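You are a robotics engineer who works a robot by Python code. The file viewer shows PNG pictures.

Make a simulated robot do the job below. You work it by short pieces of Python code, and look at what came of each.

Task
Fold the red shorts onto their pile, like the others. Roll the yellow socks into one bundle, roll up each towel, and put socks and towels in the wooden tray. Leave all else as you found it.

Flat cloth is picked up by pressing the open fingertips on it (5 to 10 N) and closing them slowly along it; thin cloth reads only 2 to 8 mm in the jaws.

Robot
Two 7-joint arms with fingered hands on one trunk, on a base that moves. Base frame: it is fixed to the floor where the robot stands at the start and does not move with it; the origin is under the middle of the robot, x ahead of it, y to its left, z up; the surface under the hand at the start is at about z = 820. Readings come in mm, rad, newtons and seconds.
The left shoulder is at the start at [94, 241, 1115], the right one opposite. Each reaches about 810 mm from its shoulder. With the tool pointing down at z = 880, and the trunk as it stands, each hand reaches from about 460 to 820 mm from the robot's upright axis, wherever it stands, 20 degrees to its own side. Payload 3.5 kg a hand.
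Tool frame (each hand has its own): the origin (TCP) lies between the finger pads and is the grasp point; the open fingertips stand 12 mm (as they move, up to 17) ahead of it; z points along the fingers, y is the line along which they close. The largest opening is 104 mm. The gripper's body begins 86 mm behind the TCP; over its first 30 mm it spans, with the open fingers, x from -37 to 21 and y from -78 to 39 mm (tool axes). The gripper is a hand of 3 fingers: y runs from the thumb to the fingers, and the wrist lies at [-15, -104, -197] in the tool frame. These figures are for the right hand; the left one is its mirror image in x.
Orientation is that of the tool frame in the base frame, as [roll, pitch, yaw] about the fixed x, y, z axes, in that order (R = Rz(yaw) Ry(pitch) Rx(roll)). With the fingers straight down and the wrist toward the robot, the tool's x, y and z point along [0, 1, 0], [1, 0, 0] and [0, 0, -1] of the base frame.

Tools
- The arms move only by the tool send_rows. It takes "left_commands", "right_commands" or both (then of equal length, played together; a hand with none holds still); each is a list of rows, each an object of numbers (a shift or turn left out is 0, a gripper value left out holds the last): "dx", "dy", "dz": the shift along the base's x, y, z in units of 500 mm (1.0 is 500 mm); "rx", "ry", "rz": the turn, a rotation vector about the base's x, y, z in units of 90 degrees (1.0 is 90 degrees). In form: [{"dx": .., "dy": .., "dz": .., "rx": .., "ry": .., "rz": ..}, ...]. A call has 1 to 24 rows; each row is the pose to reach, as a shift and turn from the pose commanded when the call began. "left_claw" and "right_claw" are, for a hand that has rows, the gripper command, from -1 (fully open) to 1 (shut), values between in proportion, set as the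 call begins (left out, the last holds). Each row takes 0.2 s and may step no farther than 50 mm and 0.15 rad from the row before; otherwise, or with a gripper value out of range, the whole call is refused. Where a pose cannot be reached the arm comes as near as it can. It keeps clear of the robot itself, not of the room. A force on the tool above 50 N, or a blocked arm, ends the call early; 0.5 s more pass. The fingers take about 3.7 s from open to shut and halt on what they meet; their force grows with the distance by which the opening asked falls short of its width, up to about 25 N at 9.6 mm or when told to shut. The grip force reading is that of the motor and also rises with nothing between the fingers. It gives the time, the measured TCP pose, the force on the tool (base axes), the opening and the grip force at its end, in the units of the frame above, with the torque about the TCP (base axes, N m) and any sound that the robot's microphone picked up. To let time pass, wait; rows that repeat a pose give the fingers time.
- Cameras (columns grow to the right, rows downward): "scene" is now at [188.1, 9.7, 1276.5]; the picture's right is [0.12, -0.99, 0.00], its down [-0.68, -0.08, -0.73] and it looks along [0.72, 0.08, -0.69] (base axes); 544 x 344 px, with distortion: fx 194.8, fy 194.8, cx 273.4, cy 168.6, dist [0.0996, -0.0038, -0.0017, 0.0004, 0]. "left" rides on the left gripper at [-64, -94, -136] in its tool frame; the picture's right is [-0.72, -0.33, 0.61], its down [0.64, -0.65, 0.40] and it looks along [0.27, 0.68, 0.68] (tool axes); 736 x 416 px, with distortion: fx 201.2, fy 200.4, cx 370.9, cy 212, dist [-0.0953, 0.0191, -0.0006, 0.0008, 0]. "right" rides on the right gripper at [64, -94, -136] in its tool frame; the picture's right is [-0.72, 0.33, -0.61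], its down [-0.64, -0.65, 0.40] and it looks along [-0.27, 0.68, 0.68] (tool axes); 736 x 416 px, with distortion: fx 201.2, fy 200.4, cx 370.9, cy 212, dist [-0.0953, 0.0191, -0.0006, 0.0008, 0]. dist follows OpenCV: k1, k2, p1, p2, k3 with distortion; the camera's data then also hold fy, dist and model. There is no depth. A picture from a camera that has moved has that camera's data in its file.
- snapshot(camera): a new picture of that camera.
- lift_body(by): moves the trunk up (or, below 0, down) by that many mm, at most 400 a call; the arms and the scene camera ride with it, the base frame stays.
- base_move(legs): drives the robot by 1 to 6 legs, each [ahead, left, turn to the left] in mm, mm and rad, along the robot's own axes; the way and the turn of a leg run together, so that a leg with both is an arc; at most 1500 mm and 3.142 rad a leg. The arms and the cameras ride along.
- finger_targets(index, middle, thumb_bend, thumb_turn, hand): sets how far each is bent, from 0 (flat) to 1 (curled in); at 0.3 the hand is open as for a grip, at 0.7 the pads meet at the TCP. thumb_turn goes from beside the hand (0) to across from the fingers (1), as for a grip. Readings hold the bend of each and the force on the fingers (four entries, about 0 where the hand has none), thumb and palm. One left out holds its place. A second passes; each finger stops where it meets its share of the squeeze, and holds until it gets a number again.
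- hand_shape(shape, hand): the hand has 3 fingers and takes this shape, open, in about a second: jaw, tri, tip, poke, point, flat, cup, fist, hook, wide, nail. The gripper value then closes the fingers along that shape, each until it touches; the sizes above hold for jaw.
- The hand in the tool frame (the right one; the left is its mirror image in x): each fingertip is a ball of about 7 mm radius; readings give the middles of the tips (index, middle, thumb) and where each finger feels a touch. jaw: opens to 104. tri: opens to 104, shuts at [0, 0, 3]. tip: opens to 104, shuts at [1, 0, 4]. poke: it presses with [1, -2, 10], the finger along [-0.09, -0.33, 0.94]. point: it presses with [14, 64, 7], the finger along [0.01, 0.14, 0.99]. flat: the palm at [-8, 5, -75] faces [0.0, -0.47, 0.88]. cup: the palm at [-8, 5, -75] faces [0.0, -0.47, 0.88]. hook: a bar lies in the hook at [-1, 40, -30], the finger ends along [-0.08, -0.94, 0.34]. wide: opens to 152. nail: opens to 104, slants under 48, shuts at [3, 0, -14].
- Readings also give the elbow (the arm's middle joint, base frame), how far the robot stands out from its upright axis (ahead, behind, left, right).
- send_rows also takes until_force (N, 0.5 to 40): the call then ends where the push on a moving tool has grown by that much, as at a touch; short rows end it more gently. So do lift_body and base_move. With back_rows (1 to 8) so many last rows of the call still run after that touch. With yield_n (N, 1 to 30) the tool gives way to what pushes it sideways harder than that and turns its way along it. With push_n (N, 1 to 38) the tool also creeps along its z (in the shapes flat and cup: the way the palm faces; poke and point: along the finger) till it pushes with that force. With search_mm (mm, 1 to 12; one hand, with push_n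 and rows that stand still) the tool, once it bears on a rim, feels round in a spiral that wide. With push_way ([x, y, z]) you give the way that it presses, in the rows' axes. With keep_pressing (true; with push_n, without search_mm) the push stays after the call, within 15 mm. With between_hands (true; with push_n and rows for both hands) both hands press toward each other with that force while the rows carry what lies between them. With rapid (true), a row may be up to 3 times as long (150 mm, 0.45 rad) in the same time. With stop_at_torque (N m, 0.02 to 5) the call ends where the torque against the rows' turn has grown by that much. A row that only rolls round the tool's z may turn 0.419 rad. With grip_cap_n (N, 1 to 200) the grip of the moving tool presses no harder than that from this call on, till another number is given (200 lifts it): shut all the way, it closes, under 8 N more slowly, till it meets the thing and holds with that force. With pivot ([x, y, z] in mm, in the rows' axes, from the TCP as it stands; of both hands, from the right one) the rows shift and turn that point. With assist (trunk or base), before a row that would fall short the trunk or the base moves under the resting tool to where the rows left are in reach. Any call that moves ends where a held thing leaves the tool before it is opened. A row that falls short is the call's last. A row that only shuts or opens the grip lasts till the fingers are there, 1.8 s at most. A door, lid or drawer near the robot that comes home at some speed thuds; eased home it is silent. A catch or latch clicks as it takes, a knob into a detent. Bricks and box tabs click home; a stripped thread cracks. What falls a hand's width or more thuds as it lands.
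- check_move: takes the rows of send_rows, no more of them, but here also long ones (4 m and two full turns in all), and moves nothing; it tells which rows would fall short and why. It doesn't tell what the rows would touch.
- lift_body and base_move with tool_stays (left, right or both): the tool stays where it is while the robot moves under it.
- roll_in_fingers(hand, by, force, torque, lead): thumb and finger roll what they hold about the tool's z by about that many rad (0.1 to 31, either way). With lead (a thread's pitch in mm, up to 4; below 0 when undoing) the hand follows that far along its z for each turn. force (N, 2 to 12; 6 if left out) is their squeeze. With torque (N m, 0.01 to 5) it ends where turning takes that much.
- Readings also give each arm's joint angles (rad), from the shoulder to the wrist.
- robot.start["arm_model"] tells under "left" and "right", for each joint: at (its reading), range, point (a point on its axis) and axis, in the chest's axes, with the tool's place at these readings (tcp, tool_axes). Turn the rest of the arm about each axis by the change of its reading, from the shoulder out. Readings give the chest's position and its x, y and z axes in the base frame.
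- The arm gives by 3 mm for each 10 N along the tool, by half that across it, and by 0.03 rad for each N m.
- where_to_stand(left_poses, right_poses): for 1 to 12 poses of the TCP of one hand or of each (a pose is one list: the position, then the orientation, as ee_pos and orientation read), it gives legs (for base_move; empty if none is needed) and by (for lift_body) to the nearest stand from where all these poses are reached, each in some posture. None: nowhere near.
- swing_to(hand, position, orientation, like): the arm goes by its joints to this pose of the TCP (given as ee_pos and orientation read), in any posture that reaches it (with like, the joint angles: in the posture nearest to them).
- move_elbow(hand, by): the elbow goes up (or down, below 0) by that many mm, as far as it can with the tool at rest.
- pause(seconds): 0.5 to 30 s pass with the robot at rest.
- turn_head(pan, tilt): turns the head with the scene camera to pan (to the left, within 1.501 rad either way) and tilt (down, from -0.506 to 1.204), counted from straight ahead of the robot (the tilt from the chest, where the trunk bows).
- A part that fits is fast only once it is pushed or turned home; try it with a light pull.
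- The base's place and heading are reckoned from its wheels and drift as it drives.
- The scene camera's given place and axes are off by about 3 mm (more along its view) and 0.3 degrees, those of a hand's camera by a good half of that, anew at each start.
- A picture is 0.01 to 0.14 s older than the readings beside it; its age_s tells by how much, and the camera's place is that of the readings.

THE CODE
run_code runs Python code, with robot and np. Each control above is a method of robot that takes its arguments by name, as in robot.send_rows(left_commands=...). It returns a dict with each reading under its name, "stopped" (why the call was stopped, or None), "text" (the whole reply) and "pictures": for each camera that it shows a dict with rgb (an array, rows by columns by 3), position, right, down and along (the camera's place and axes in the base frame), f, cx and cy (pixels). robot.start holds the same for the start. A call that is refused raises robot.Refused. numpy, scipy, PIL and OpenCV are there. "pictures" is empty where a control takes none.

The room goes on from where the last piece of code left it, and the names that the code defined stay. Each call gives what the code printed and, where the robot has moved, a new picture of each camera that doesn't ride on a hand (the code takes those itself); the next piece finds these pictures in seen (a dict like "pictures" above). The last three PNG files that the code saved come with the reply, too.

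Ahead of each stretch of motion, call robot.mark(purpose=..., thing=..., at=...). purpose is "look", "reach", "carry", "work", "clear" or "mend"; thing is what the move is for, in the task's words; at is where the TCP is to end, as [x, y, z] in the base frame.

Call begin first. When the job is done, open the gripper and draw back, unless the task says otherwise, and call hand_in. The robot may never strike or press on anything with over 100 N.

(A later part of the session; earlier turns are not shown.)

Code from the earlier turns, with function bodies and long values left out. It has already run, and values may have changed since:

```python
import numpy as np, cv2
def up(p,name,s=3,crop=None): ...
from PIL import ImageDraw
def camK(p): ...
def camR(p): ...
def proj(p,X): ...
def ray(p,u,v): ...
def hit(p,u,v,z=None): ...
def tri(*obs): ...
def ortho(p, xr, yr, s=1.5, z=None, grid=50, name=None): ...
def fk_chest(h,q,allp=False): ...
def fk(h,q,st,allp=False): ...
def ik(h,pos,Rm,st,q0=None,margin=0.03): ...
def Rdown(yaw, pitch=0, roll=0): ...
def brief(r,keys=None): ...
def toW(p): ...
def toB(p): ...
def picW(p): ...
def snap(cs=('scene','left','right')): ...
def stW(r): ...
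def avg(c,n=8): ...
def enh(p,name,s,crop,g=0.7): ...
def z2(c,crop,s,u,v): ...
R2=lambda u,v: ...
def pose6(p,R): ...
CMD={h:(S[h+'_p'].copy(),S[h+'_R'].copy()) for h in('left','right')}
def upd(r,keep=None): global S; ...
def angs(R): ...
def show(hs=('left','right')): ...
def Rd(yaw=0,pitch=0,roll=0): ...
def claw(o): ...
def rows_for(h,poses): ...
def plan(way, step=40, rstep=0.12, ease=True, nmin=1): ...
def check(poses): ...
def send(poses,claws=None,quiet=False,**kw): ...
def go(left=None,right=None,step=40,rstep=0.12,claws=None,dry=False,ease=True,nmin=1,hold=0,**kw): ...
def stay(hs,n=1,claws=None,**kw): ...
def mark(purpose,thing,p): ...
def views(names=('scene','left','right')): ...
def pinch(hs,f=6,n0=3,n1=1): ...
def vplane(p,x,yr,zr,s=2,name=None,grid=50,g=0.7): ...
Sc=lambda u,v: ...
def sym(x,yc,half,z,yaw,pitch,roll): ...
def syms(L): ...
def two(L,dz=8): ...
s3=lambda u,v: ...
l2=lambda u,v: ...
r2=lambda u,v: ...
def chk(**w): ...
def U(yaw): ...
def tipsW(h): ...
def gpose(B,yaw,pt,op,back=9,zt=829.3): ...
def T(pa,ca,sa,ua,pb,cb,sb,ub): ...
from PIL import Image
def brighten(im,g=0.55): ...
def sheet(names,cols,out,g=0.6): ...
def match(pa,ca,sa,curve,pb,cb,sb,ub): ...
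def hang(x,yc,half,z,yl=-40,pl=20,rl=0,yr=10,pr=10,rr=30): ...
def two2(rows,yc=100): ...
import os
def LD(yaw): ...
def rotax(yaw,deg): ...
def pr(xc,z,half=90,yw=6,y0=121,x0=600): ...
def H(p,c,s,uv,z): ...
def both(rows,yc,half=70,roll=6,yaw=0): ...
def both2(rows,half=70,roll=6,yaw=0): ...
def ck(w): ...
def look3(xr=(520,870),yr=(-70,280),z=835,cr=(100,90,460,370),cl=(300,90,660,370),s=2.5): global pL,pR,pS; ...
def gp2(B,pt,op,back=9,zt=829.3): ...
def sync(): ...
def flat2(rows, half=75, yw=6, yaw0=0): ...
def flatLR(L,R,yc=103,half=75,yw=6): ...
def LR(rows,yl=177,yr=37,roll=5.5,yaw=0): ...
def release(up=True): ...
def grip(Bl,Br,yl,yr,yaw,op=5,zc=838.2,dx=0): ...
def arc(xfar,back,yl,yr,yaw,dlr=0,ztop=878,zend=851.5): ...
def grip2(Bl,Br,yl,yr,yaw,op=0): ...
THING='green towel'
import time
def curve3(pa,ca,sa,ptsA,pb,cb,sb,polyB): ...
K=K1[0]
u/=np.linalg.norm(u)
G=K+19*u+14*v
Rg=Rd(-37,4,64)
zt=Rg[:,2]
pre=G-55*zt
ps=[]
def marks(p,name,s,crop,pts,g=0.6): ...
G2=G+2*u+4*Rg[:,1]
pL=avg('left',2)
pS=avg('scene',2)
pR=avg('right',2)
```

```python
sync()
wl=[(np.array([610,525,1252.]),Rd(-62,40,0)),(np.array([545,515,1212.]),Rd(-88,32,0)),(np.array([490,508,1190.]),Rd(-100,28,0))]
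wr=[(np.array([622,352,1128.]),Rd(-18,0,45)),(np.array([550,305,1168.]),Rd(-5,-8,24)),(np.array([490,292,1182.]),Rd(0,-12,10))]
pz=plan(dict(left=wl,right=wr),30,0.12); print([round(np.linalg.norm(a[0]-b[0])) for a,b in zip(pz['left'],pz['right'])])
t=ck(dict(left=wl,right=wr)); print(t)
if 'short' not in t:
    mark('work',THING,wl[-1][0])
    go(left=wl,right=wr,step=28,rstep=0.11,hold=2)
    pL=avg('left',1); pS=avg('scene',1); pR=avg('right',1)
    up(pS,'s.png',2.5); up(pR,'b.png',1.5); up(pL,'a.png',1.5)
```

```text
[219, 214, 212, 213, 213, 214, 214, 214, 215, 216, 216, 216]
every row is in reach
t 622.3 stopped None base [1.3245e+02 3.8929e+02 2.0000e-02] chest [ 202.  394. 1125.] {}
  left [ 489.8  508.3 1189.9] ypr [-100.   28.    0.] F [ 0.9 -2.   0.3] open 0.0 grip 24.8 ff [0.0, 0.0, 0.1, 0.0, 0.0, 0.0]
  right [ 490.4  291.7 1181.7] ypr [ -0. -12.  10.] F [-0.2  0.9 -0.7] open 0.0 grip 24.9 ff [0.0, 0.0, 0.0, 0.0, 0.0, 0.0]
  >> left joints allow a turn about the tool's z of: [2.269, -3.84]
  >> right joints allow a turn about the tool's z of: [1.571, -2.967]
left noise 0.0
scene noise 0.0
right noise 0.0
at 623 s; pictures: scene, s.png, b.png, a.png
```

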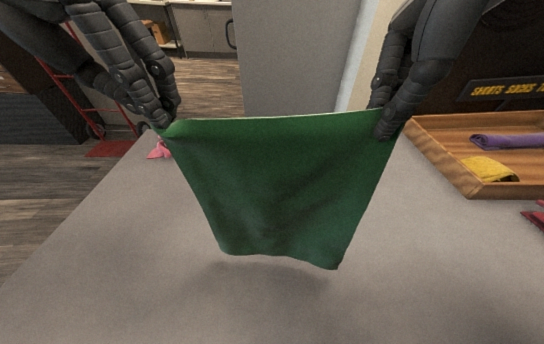

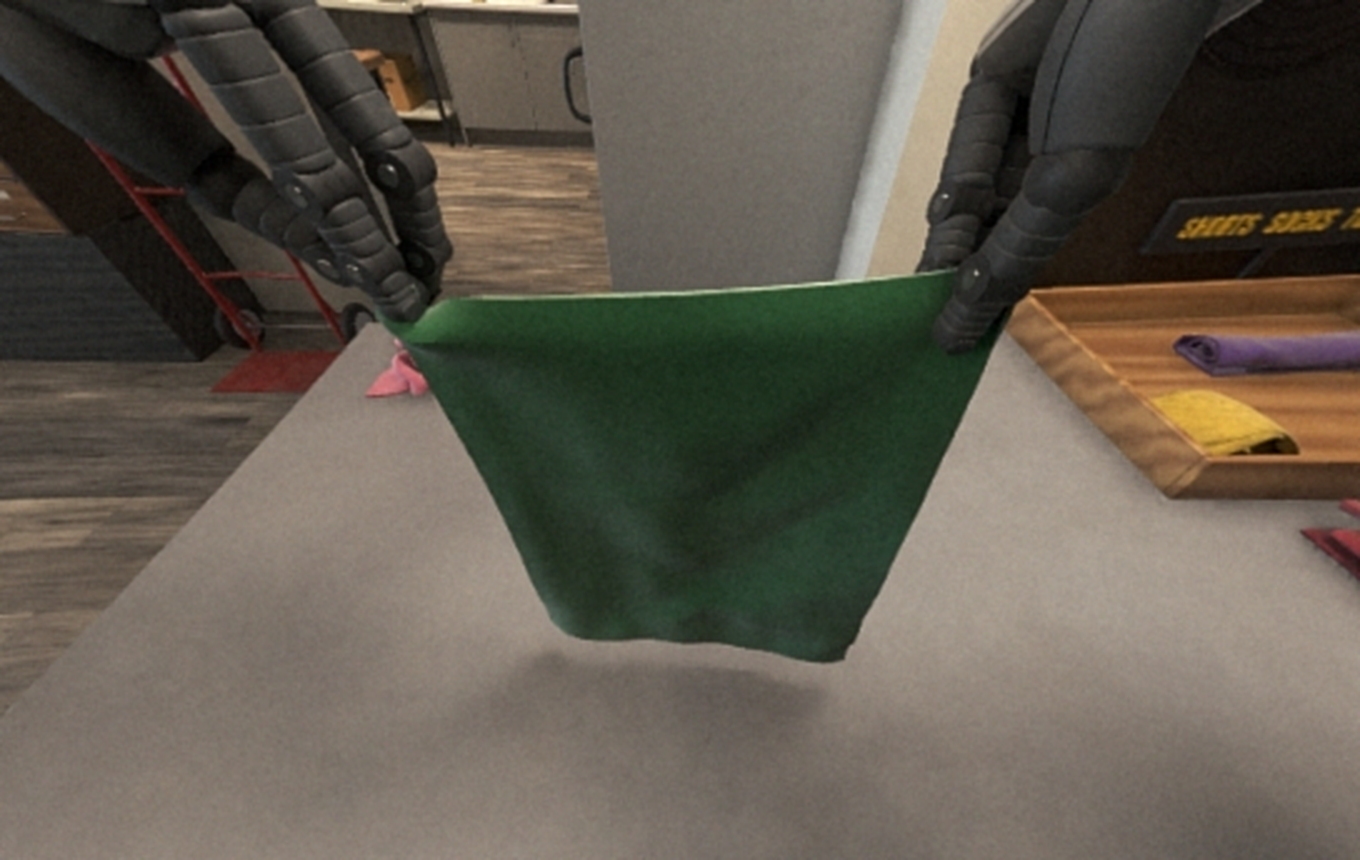

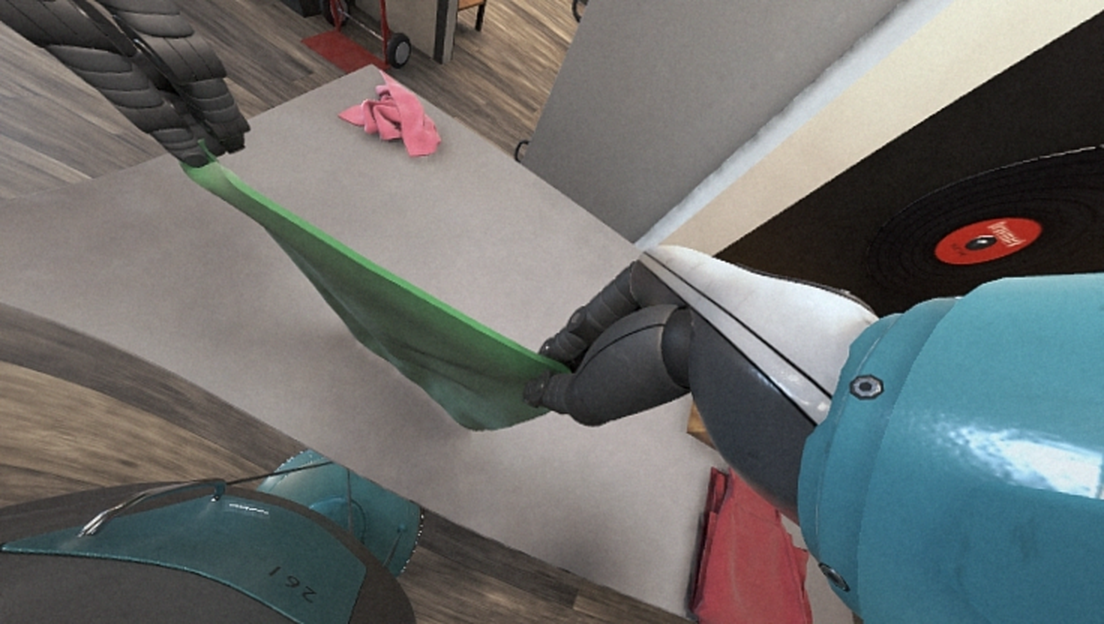

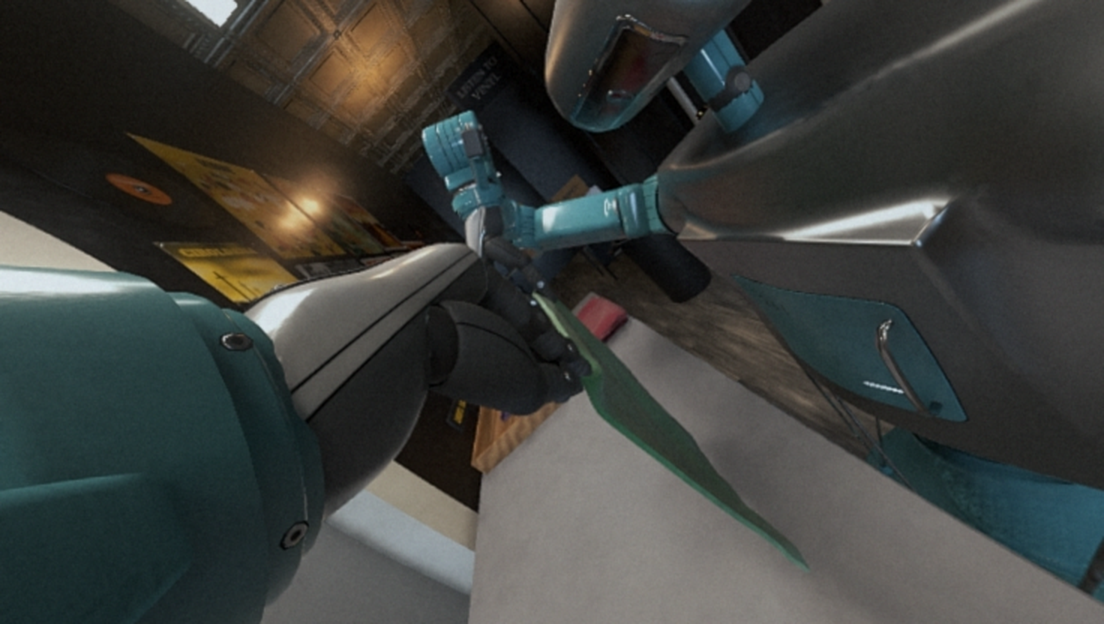

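```python
sync()
def RL(yaw,pt,lean): return rotax(0,-lean)@Rd(yaw,pt,0)
rowsL=[(455,1176,RL(-100,28,0)),(470,1148,RL(-98,28,0)),(515,1130,RL(-95,28,2)),(560,1092,RL(-92,28,6)),(650,978,RL(-88,26,14)),(735,884,RL(-85,24,22)),(757,862,RL(-85,22,26))]
rowsR=[(455,1160,-15),(469,1132,-14),(512,1114,-8),(553,1078,0),(639,966,16),(722,875,32),(743,853,40)]
wl=[(np.array([x,508,z],float),R) for x,z,R in rowsL]; wr=[(np.array([x,292,z],float),Rd(0,p,8)) for x,z,p in rowsR]
wl2=[(np.array([735,508,858.]),RL(-85,22,30)),(np.array([709,508,846.]),RL(-85,22,34))]
wr2=[(np.array([735,292,851.]),Rd(0,44,8)),(np.array([724,292,848.]),Rd(0,46,8))]
t=ck(dict(left=wl+wl2,right=wr+wr2)); print(t)
if 'short' not in t:
    mark('work',THING,wl2[-1][0])
    go(left=wl,right=wr,step=26,rstep=0.1)
    look3(xr=(430,830),yr=(230,580),z=828)
```

```text
every row is in reach
t 630.1 stopped None base [1.3245e+02 3.8929e+02 2.0000e-02] chest [ 201.  394. 1126.] {}
  left [756.7 507.4 862.4] ypr [-96.  22.  28.] F [-0.3 -0.9 -1. ] open 0.0 grip 24.3 ff [0.0, 0.0, 0.1, 0.0, 0.1, 0.1]
  right [743.2 292.5 853.4] ypr [ 0. 40.  8.] F [ 2.  -0.6  0.9] open 0.0 grip 25.5 ff [0.0, 0.0, 0.0, 0.1, 0.0, 0.0]
  >> left joints allow a turn about the tool's z of: [2.094, -1.222]
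  >> right joints allow a turn about the tool's z of: [1.92, -5.76]
right noise 9.219542572463768
left noise 2.2187391130156078
scene noise 2.449922338121295
at 630 s; pictures: scene, o1.png, o2.png
```

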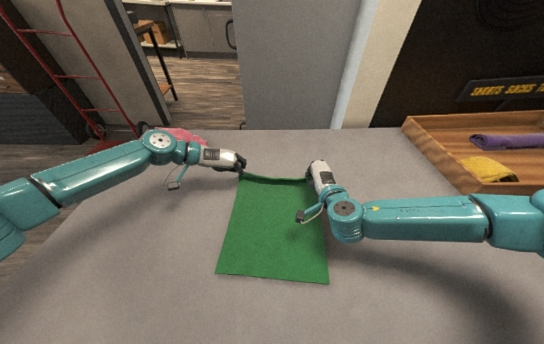

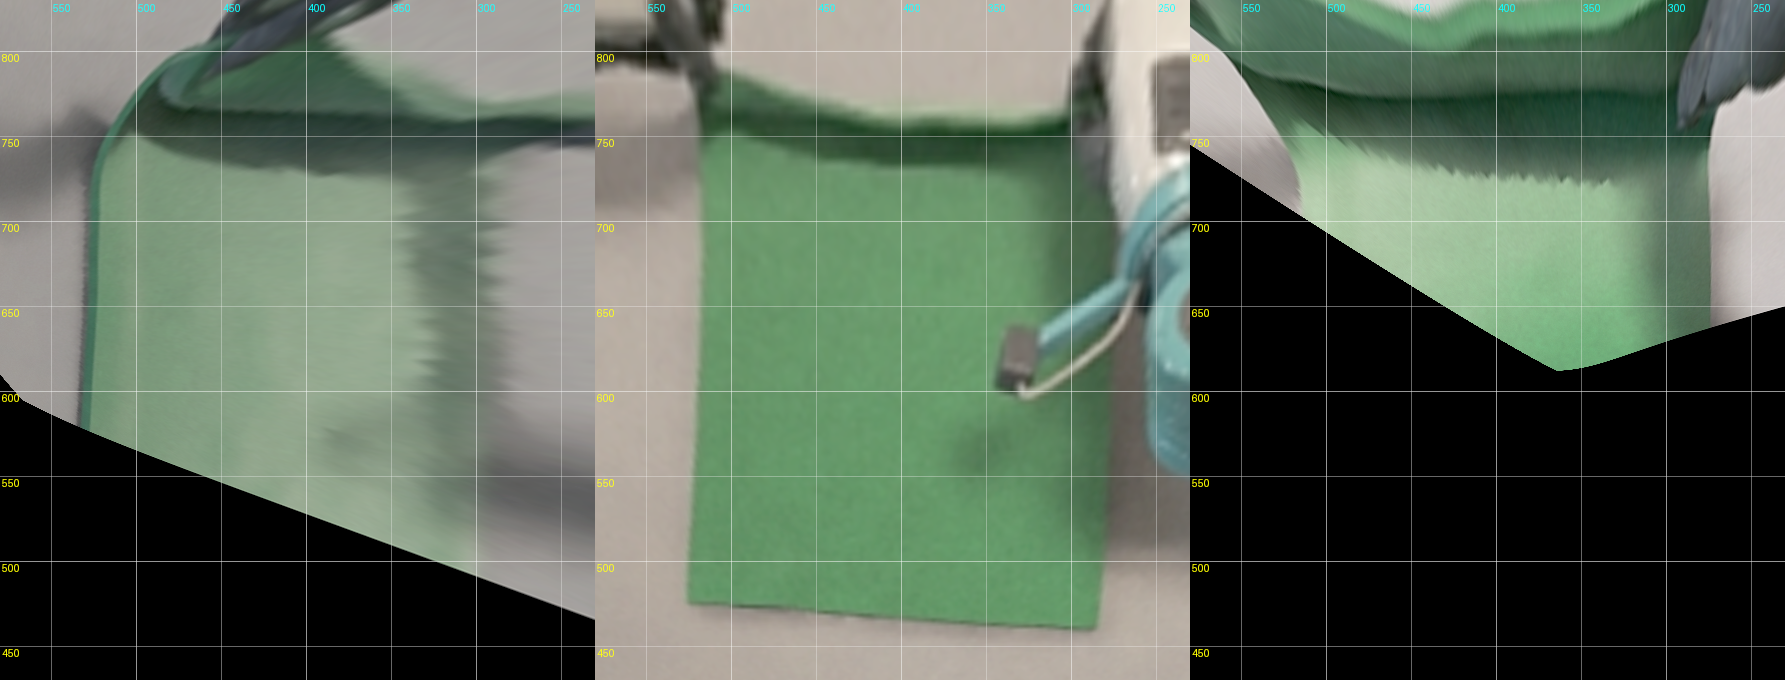

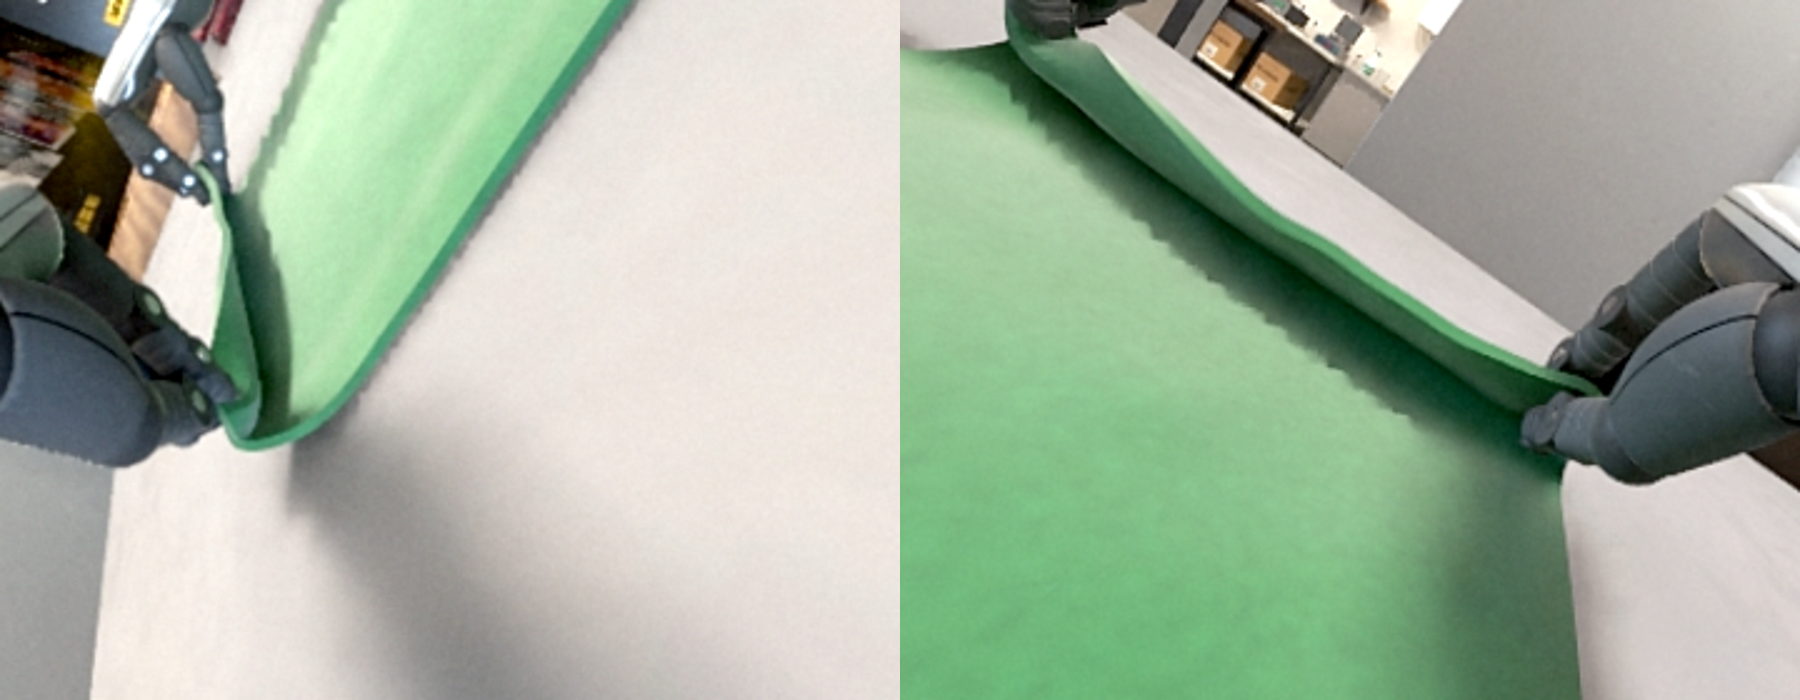

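```python
sync()
wl2=[(np.array([730,509,860.]),RL(-88,22,32)),(np.array([699,510,845.]),RL(-90,22,38))]
wr2=[(np.array([724,293,853.]),Rd(-2,44,8)),(np.array([703,294,848.]),Rd(-3,46,8))]
print(ck(dict(left=wl2,right=wr2)))
go(left=wl2,right=wr2,step=14)
look3(xr=(430,830),yr=(230,580),z=835)
```

```text
every row is in reach
t 632.0 stopped None base [1.3245e+02 3.8929e+02 2.0000e-02] chest [ 201.  394. 1126.] {}
  left [700.  510.  845.1] ypr [-104.   17.   41.] F [ 0.6 -1.8 -1.3] open 0.0 grip 25.1 ff [0.0, 0.1, 0.0, 0.1, 0.2, 0.1]
  right [702.6 294.1 848.2] ypr [-3. 46.  8.] F [ 2.6 -0.3  0.7] open 0.0 grip 25.4 ff [0.0, 0.1, 0.0, 0.0, 0.0, 0.1]
  >> left joints allow a turn about the tool's z of: [4.014, -3.665]
  >> right joints allow a turn about the tool's z of: [2.094, -5.76]
right noise 8.971136426978818
left noise 5.713063728051839
scene noise 2.439496765275878
at 632 s; pictures: scene, o1.png, o2.png
```

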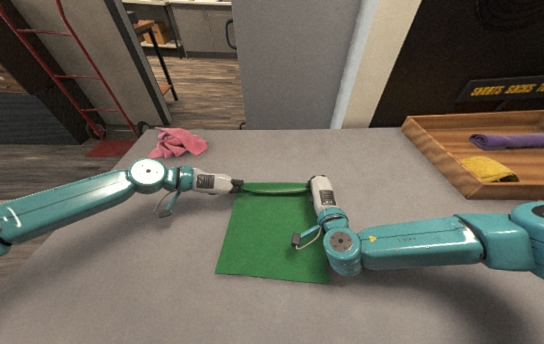

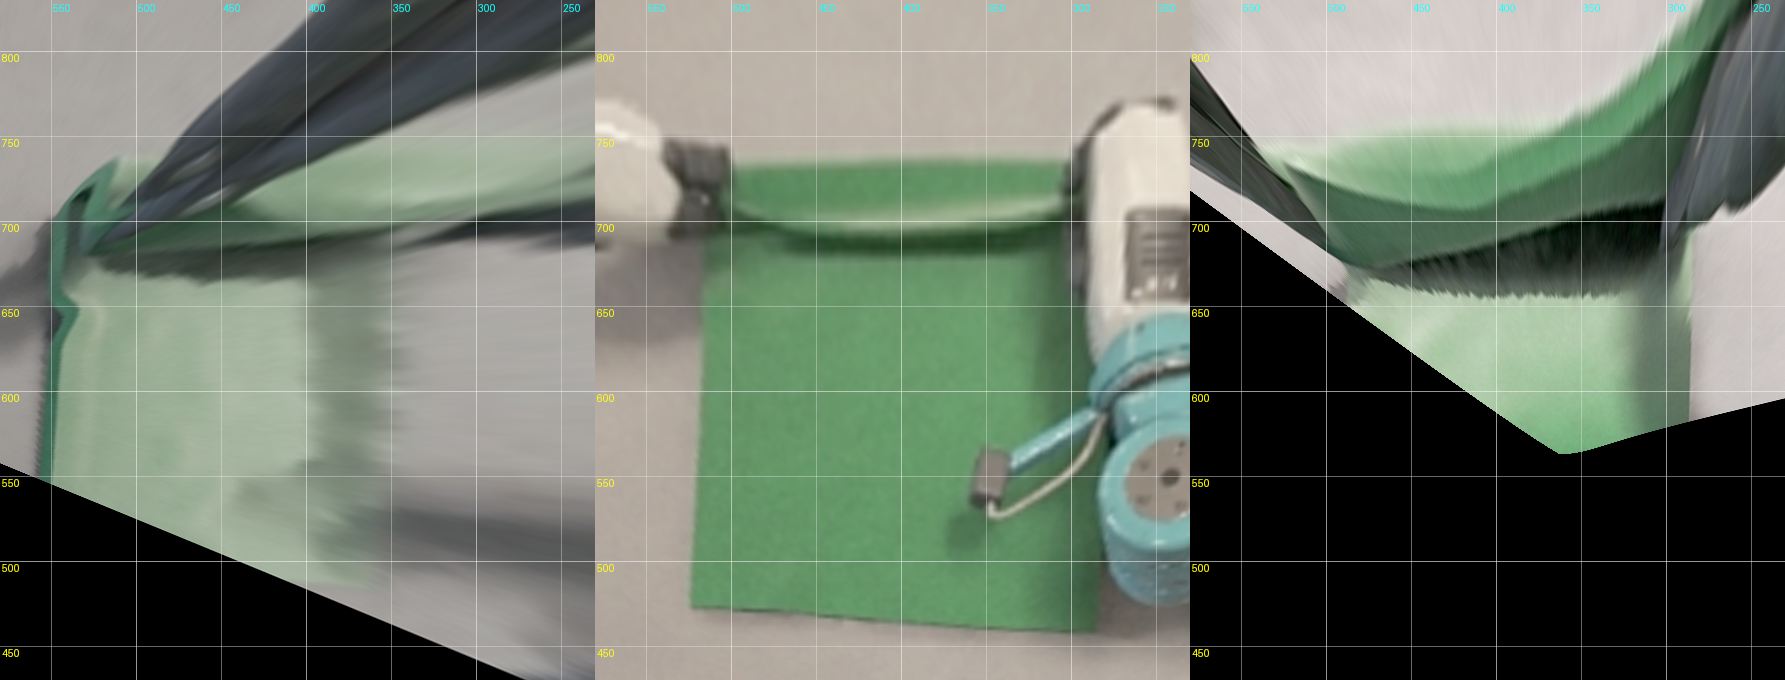

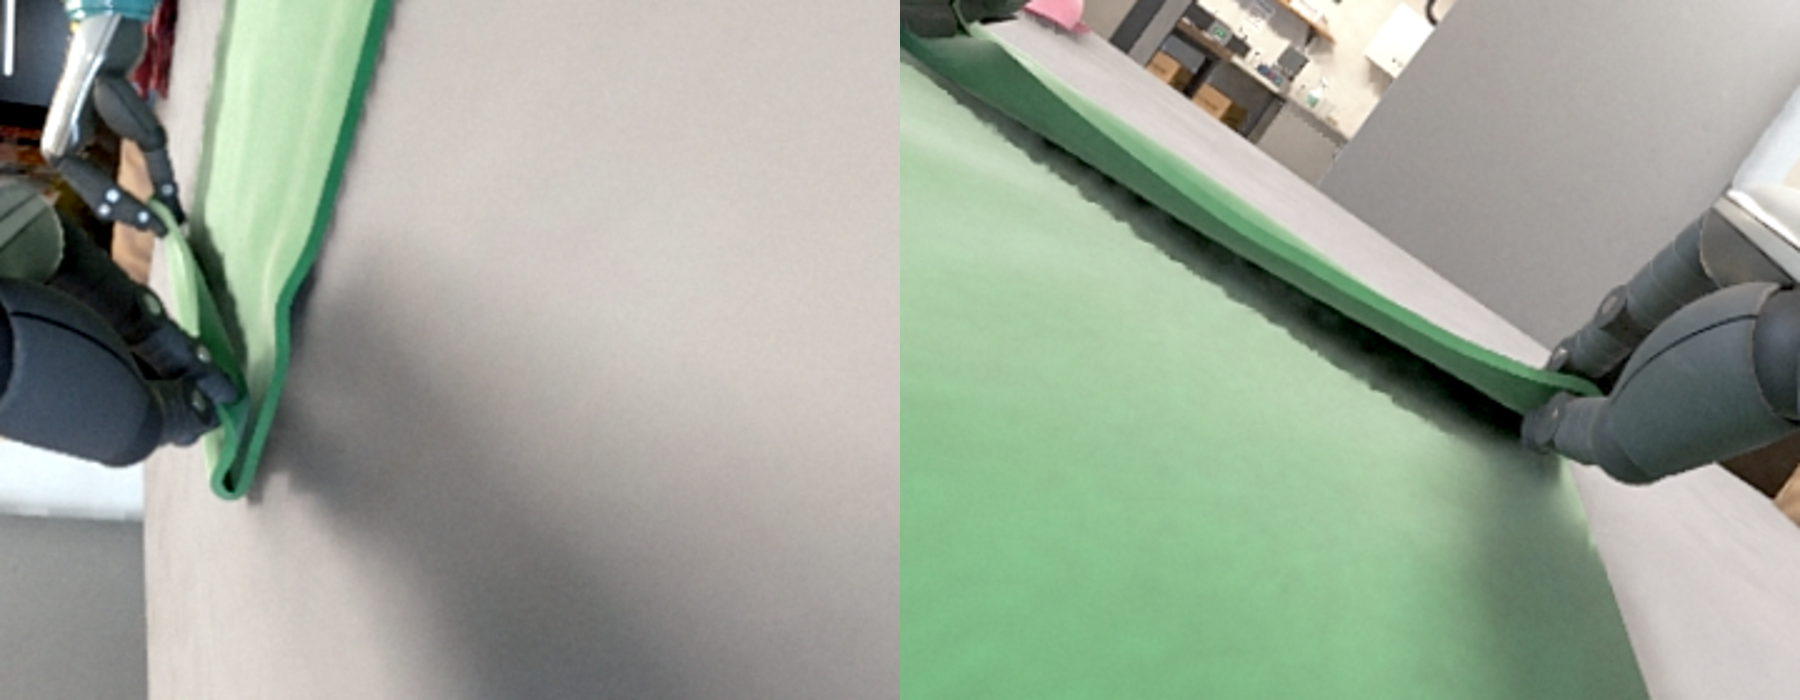

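```python
sync()
L,R=CMD['left'],CMD['right']
mark('clear',THING,L[0]+[-25,10,25])
go(left=[(L[0]+[-2,3,5],L[1])],right=[(R[0]+[-1,0,4],R[1])],claws={'left':18,'right':18},hold=1,quiet=True)
go(left=[(L[0]+[-14,10,12],L[1]),(L[0]+[-26,14,26],L[1])],right=[(R[0]+[-17,0,6],R[1]),(R[0]+[-33,0,17],rotax(0,6)@R[1])],step=16,quiet=True,ease=False)
wl=[(np.array([690,505,895.]),Rd(-55,8,14)),(np.array([724,468,868.]),Rd(-2,-13,-5.5))]
wr=[(np.array([685,308,888.]),Rd(-2,16,6)),(np.array([724,326,868.]),Rd(-2,-13,5.5))]
print(ck(dict(left=wl,right=wr)))
mark('reach',THING,wl[-1][0])
go(left=wl,right=wr,step=25,rstep=0.14,claws={'left':22,'right':22})
look3(xr=(450,800),yr=(230,580),z=833)
```

```text
every row is in reach
t 637.7 stopped None base [1.3235e+02 3.8927e+02 2.0000e-02] chest [ 201.  394. 1126.] {}
  left [723.5 467.9 867.6] ypr [ -2. -13.  -5.] F [ 0.5 -0.   1.1] open 22.0 grip 0.1 ff [0.1, 0.1, 0.0, 0.1, 0.0, 0.1]
  right [723.7 326.1 867.8] ypr [ -2. -13.   5.] F [-0.5  0.1  0.3] open 20.9 grip 0.1 ff [0.0, 0.1, 0.0, 0.0, 0.0, 0.0]
  >> left joints allow a turn about the tool's z of: [1.571, -1.396]
  >> right joints allow a turn about the tool's z of: [1.396, -1.745]
right noise 5.739122813893534
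left noise 4.877083768812709
scene noise 2.446582521089831
at 638 s; pictures: scene, o1.png, o2.png
```

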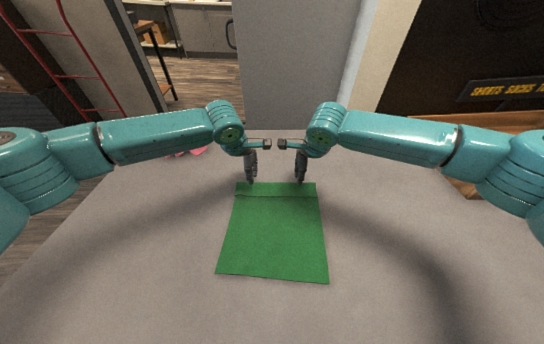

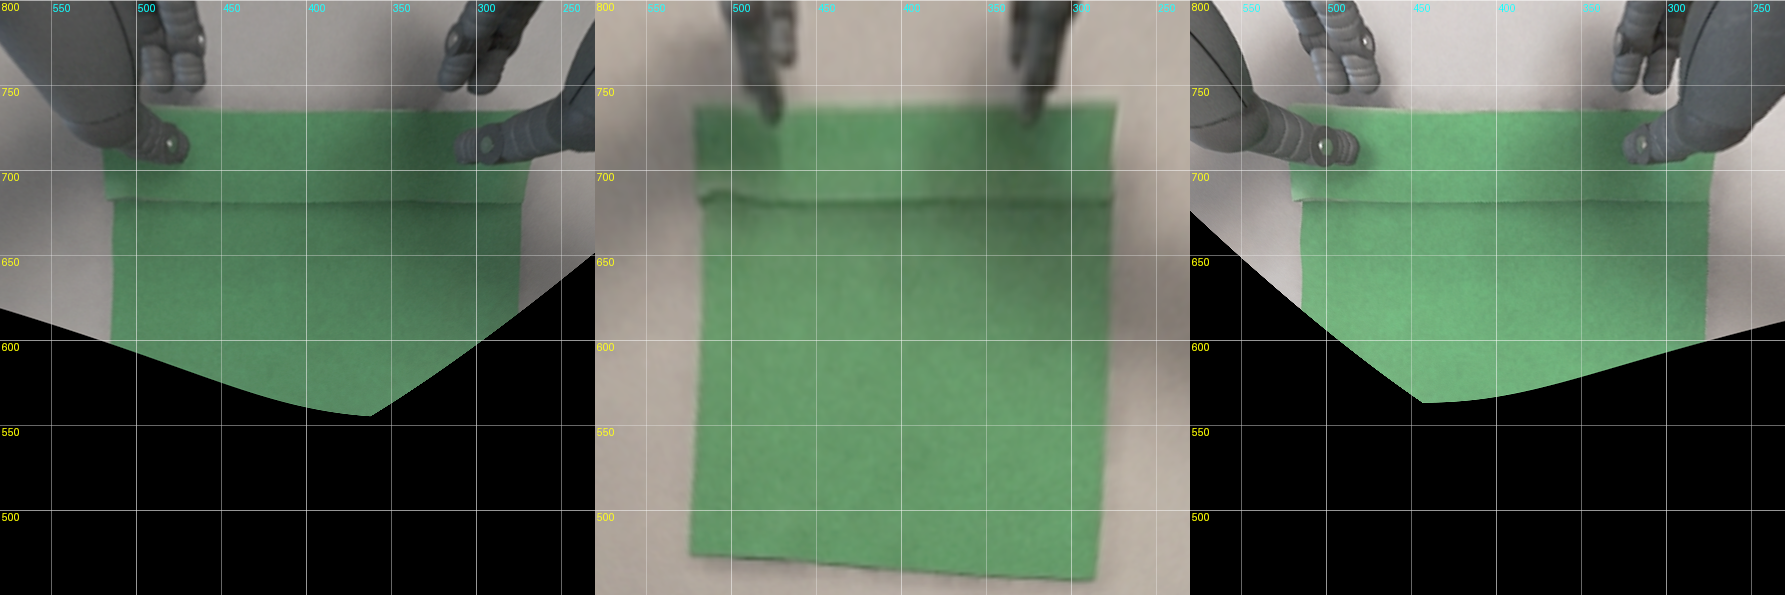

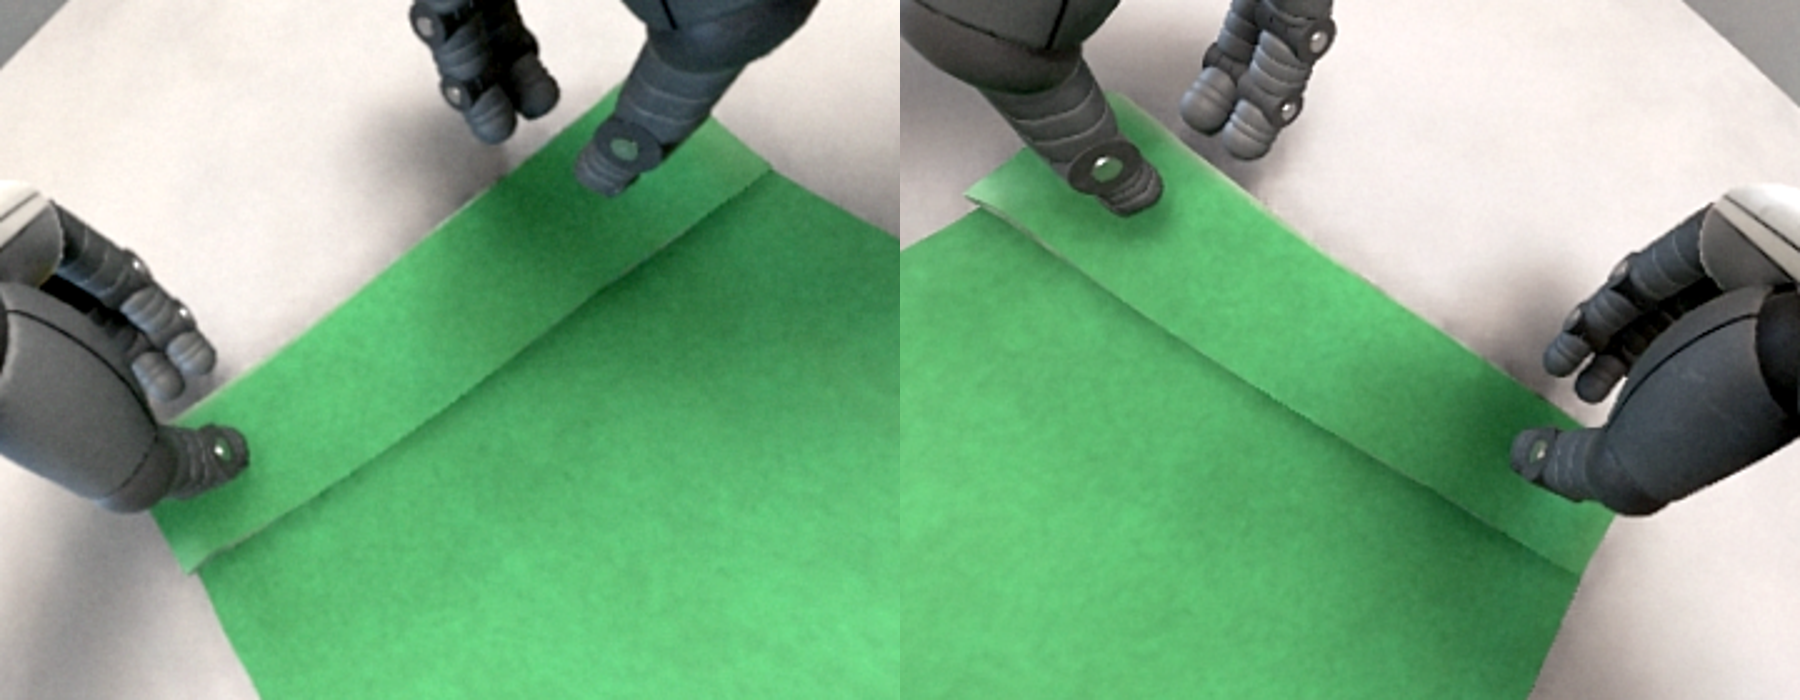

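```python
import inspect
show()
look3(xr=(420,820),yr=(220,580),z=826)
```

```text
t 637.7 stopped None base [1.3235e+02 3.8927e+02 2.0000e-02] chest [ 201.  394. 1126.] {}
  left [723.5 467.9 867.6] ypr [ -2. -13.  -5.] F [ 0.5 -0.   1.1] open 22.0 grip 0.1 ff [0.1, 0.1, 0.0, 0.1, 0.0, 0.1]
  right [723.7 326.1 867.8] ypr [ -2. -13.   5.] F [-0.5  0.1  0.3] open 20.9 grip 0.1 ff [0.0, 0.1, 0.0, 0.0, 0.0, 0.0]
  >> left joints allow a turn about the tool's z of: [1.571, -1.396]
  >> right joints allow a turn about the tool's z of: [1.396, -1.745]
right noise 12.04844054835563
left noise 5.686296988224638
scene noise 2.4404426014591882
at 638 s; pictures: o1.png, o2.png
```

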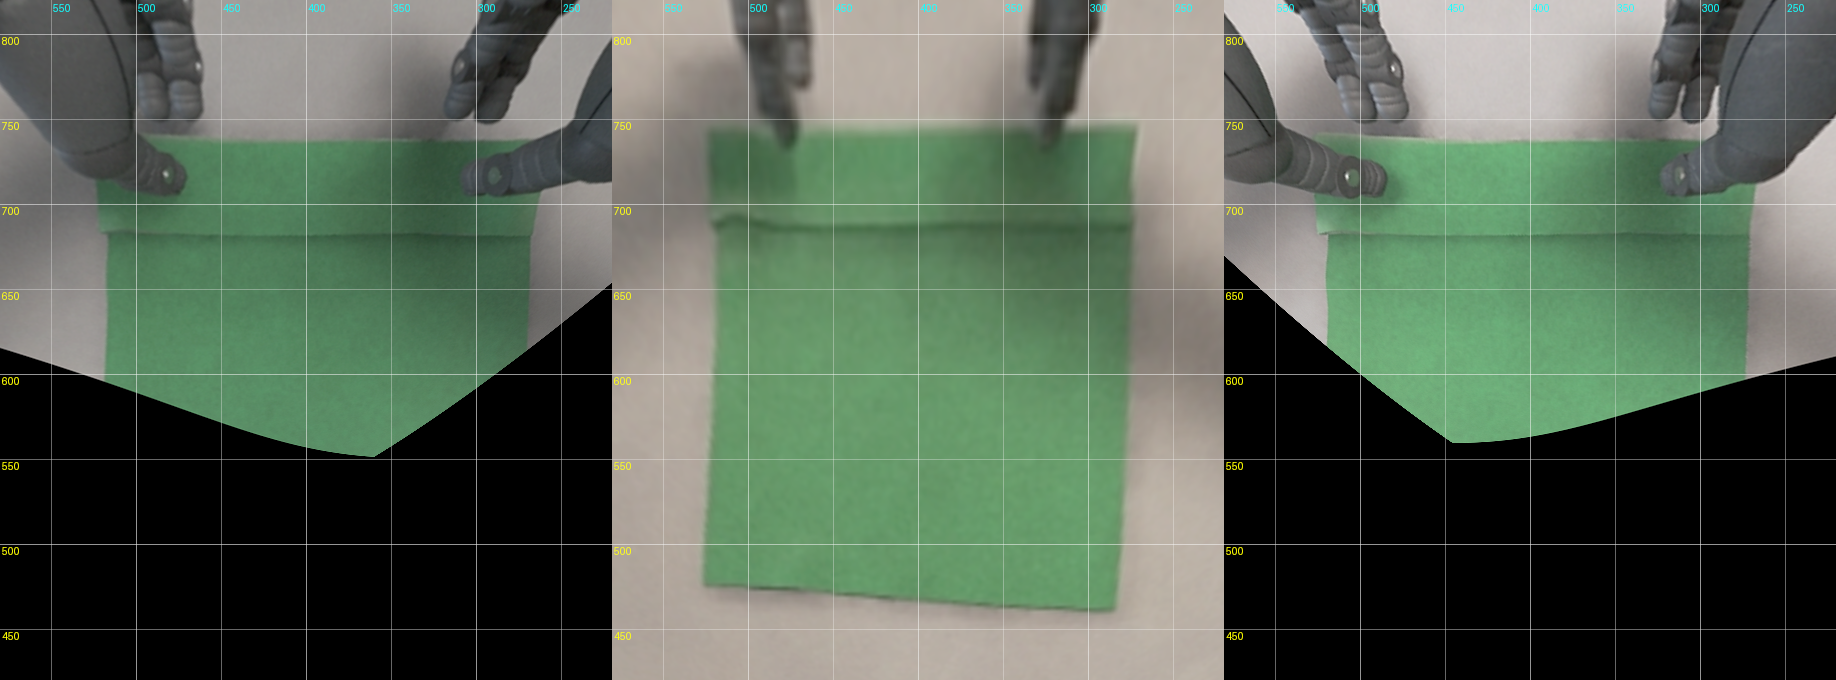

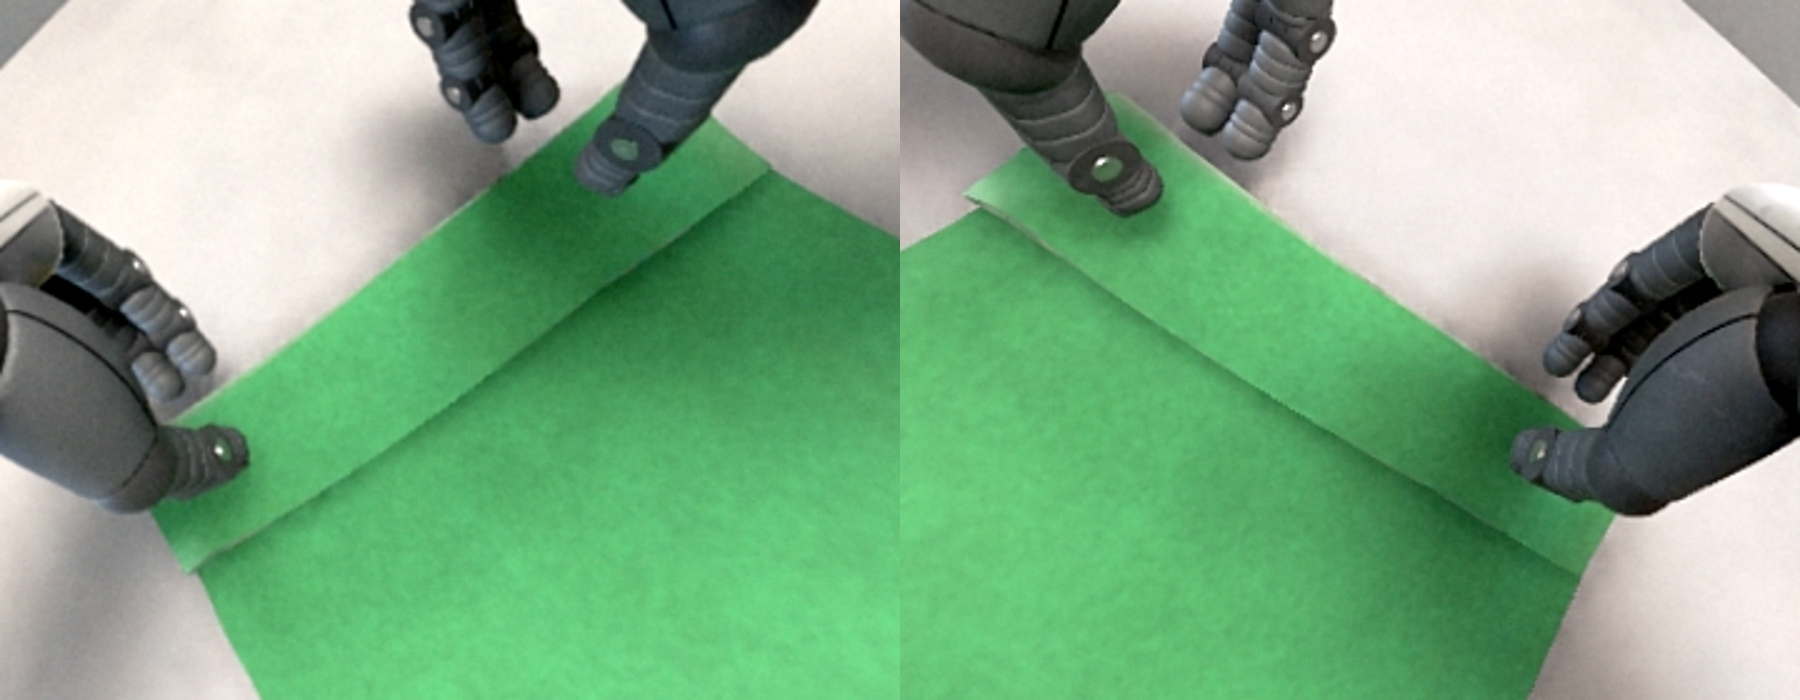

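```python
sync()
B=735; yl,yr,yaw=466,326,-1
mark('work',THING,[B-14.5,yl,837])
w1=LR([(B-7,B-7,850,-12),(B-7,B-7,837,-12)],yl,yr,yaw=yaw)
print(ck(LR([(B-7,B-7,850,-12),(B-7,B-7,837,-12),(B-14.5,B-14.5,837,-28)],yl,yr,yaw=yaw)))
go(**w1,step=9)
print(tipsW('left').round(1),tipsW('right').round(1))
go(**LR([(B-14.5,B-14.5,837,-28)],yl,yr,yaw=yaw),nmin=4,ease=False,hold=1,claws={'left':0,'right':0})
print(tipsW('left').round(1),tipsW('right').round(1))
look3(xr=(520,820),yr=(220,580),z=828)
```

```text
every row is in reach
t 639.0 stopped None base [1.3245e+02 3.8929e+02 2.0000e-02] chest [ 201.  393. 1126.] {}
  left [727.7 466.5 836.6] ypr [ -1. -12.  -5.] F [ 0.1 -0.4  1.2] open 22.0 grip 0.1 ff [0.0, 0.1, 0.0, 0.0, 0.0, 0.0]
  right [728.6 325.5 837. ] ypr [ -1. -12.   6.] F [-0.5  0.1  0.2] open 20.9 grip 0.1 ff [0.1, 0.0, 0.1, 0.1, 0.0, 0.1]
  >> left joints allow a turn about the tool's z of: [1.571, -1.396]
  >> right joints allow a turn about the tool's z of: [1.396, -1.571]
[[745.3 459.5 829.8]
 [745.  476.6 828.6]
 [708.8 466.2 837.5]] [[746.  331.  829.9]
 [744.1 315.7 828. ]
 [709.2 326.7 837.8]]
t 640.5 stopped None base [1.3245e+02 3.8929e+02 2.0000e-02] chest [ 201.  394. 1125.] {}
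  left [720.6 466.2 836.8] ypr [ -2. -28.  -6.] F [0.5 0.1 1.4] open 0.0 grip 24.9 ff [0.0, 0.0, 0.0, 0.0, 0.0, 0.0]
  right [720.9 326.  836.9] ypr [ -1. -28.   6.] F [-0.6 -0.1 -0.3] open 0.0 grip 25.8 ff [0.0, 0.1, 0.0, 0.1, 0.0, 0.0]
  >> left joints allow a turn about the tool's z of: [1.047, -0.873]
  >> right joints allow a turn about the tool's z of: [0.873, -1.222]
[[721.5 459.5 830.8]
 [721.1 476.7 829.9]
 [707.7 466.3 838.8]] [[723.1 331.2 831.9]
 [720.7 316.2 829.5]
 [708.1 325.9 839.6]]
right noise 5.876513290830546
left noise 3.164305279751951
scene noise 2.4326033829229368
at 641 s; pictures: scene, o1.png, o2.png
```

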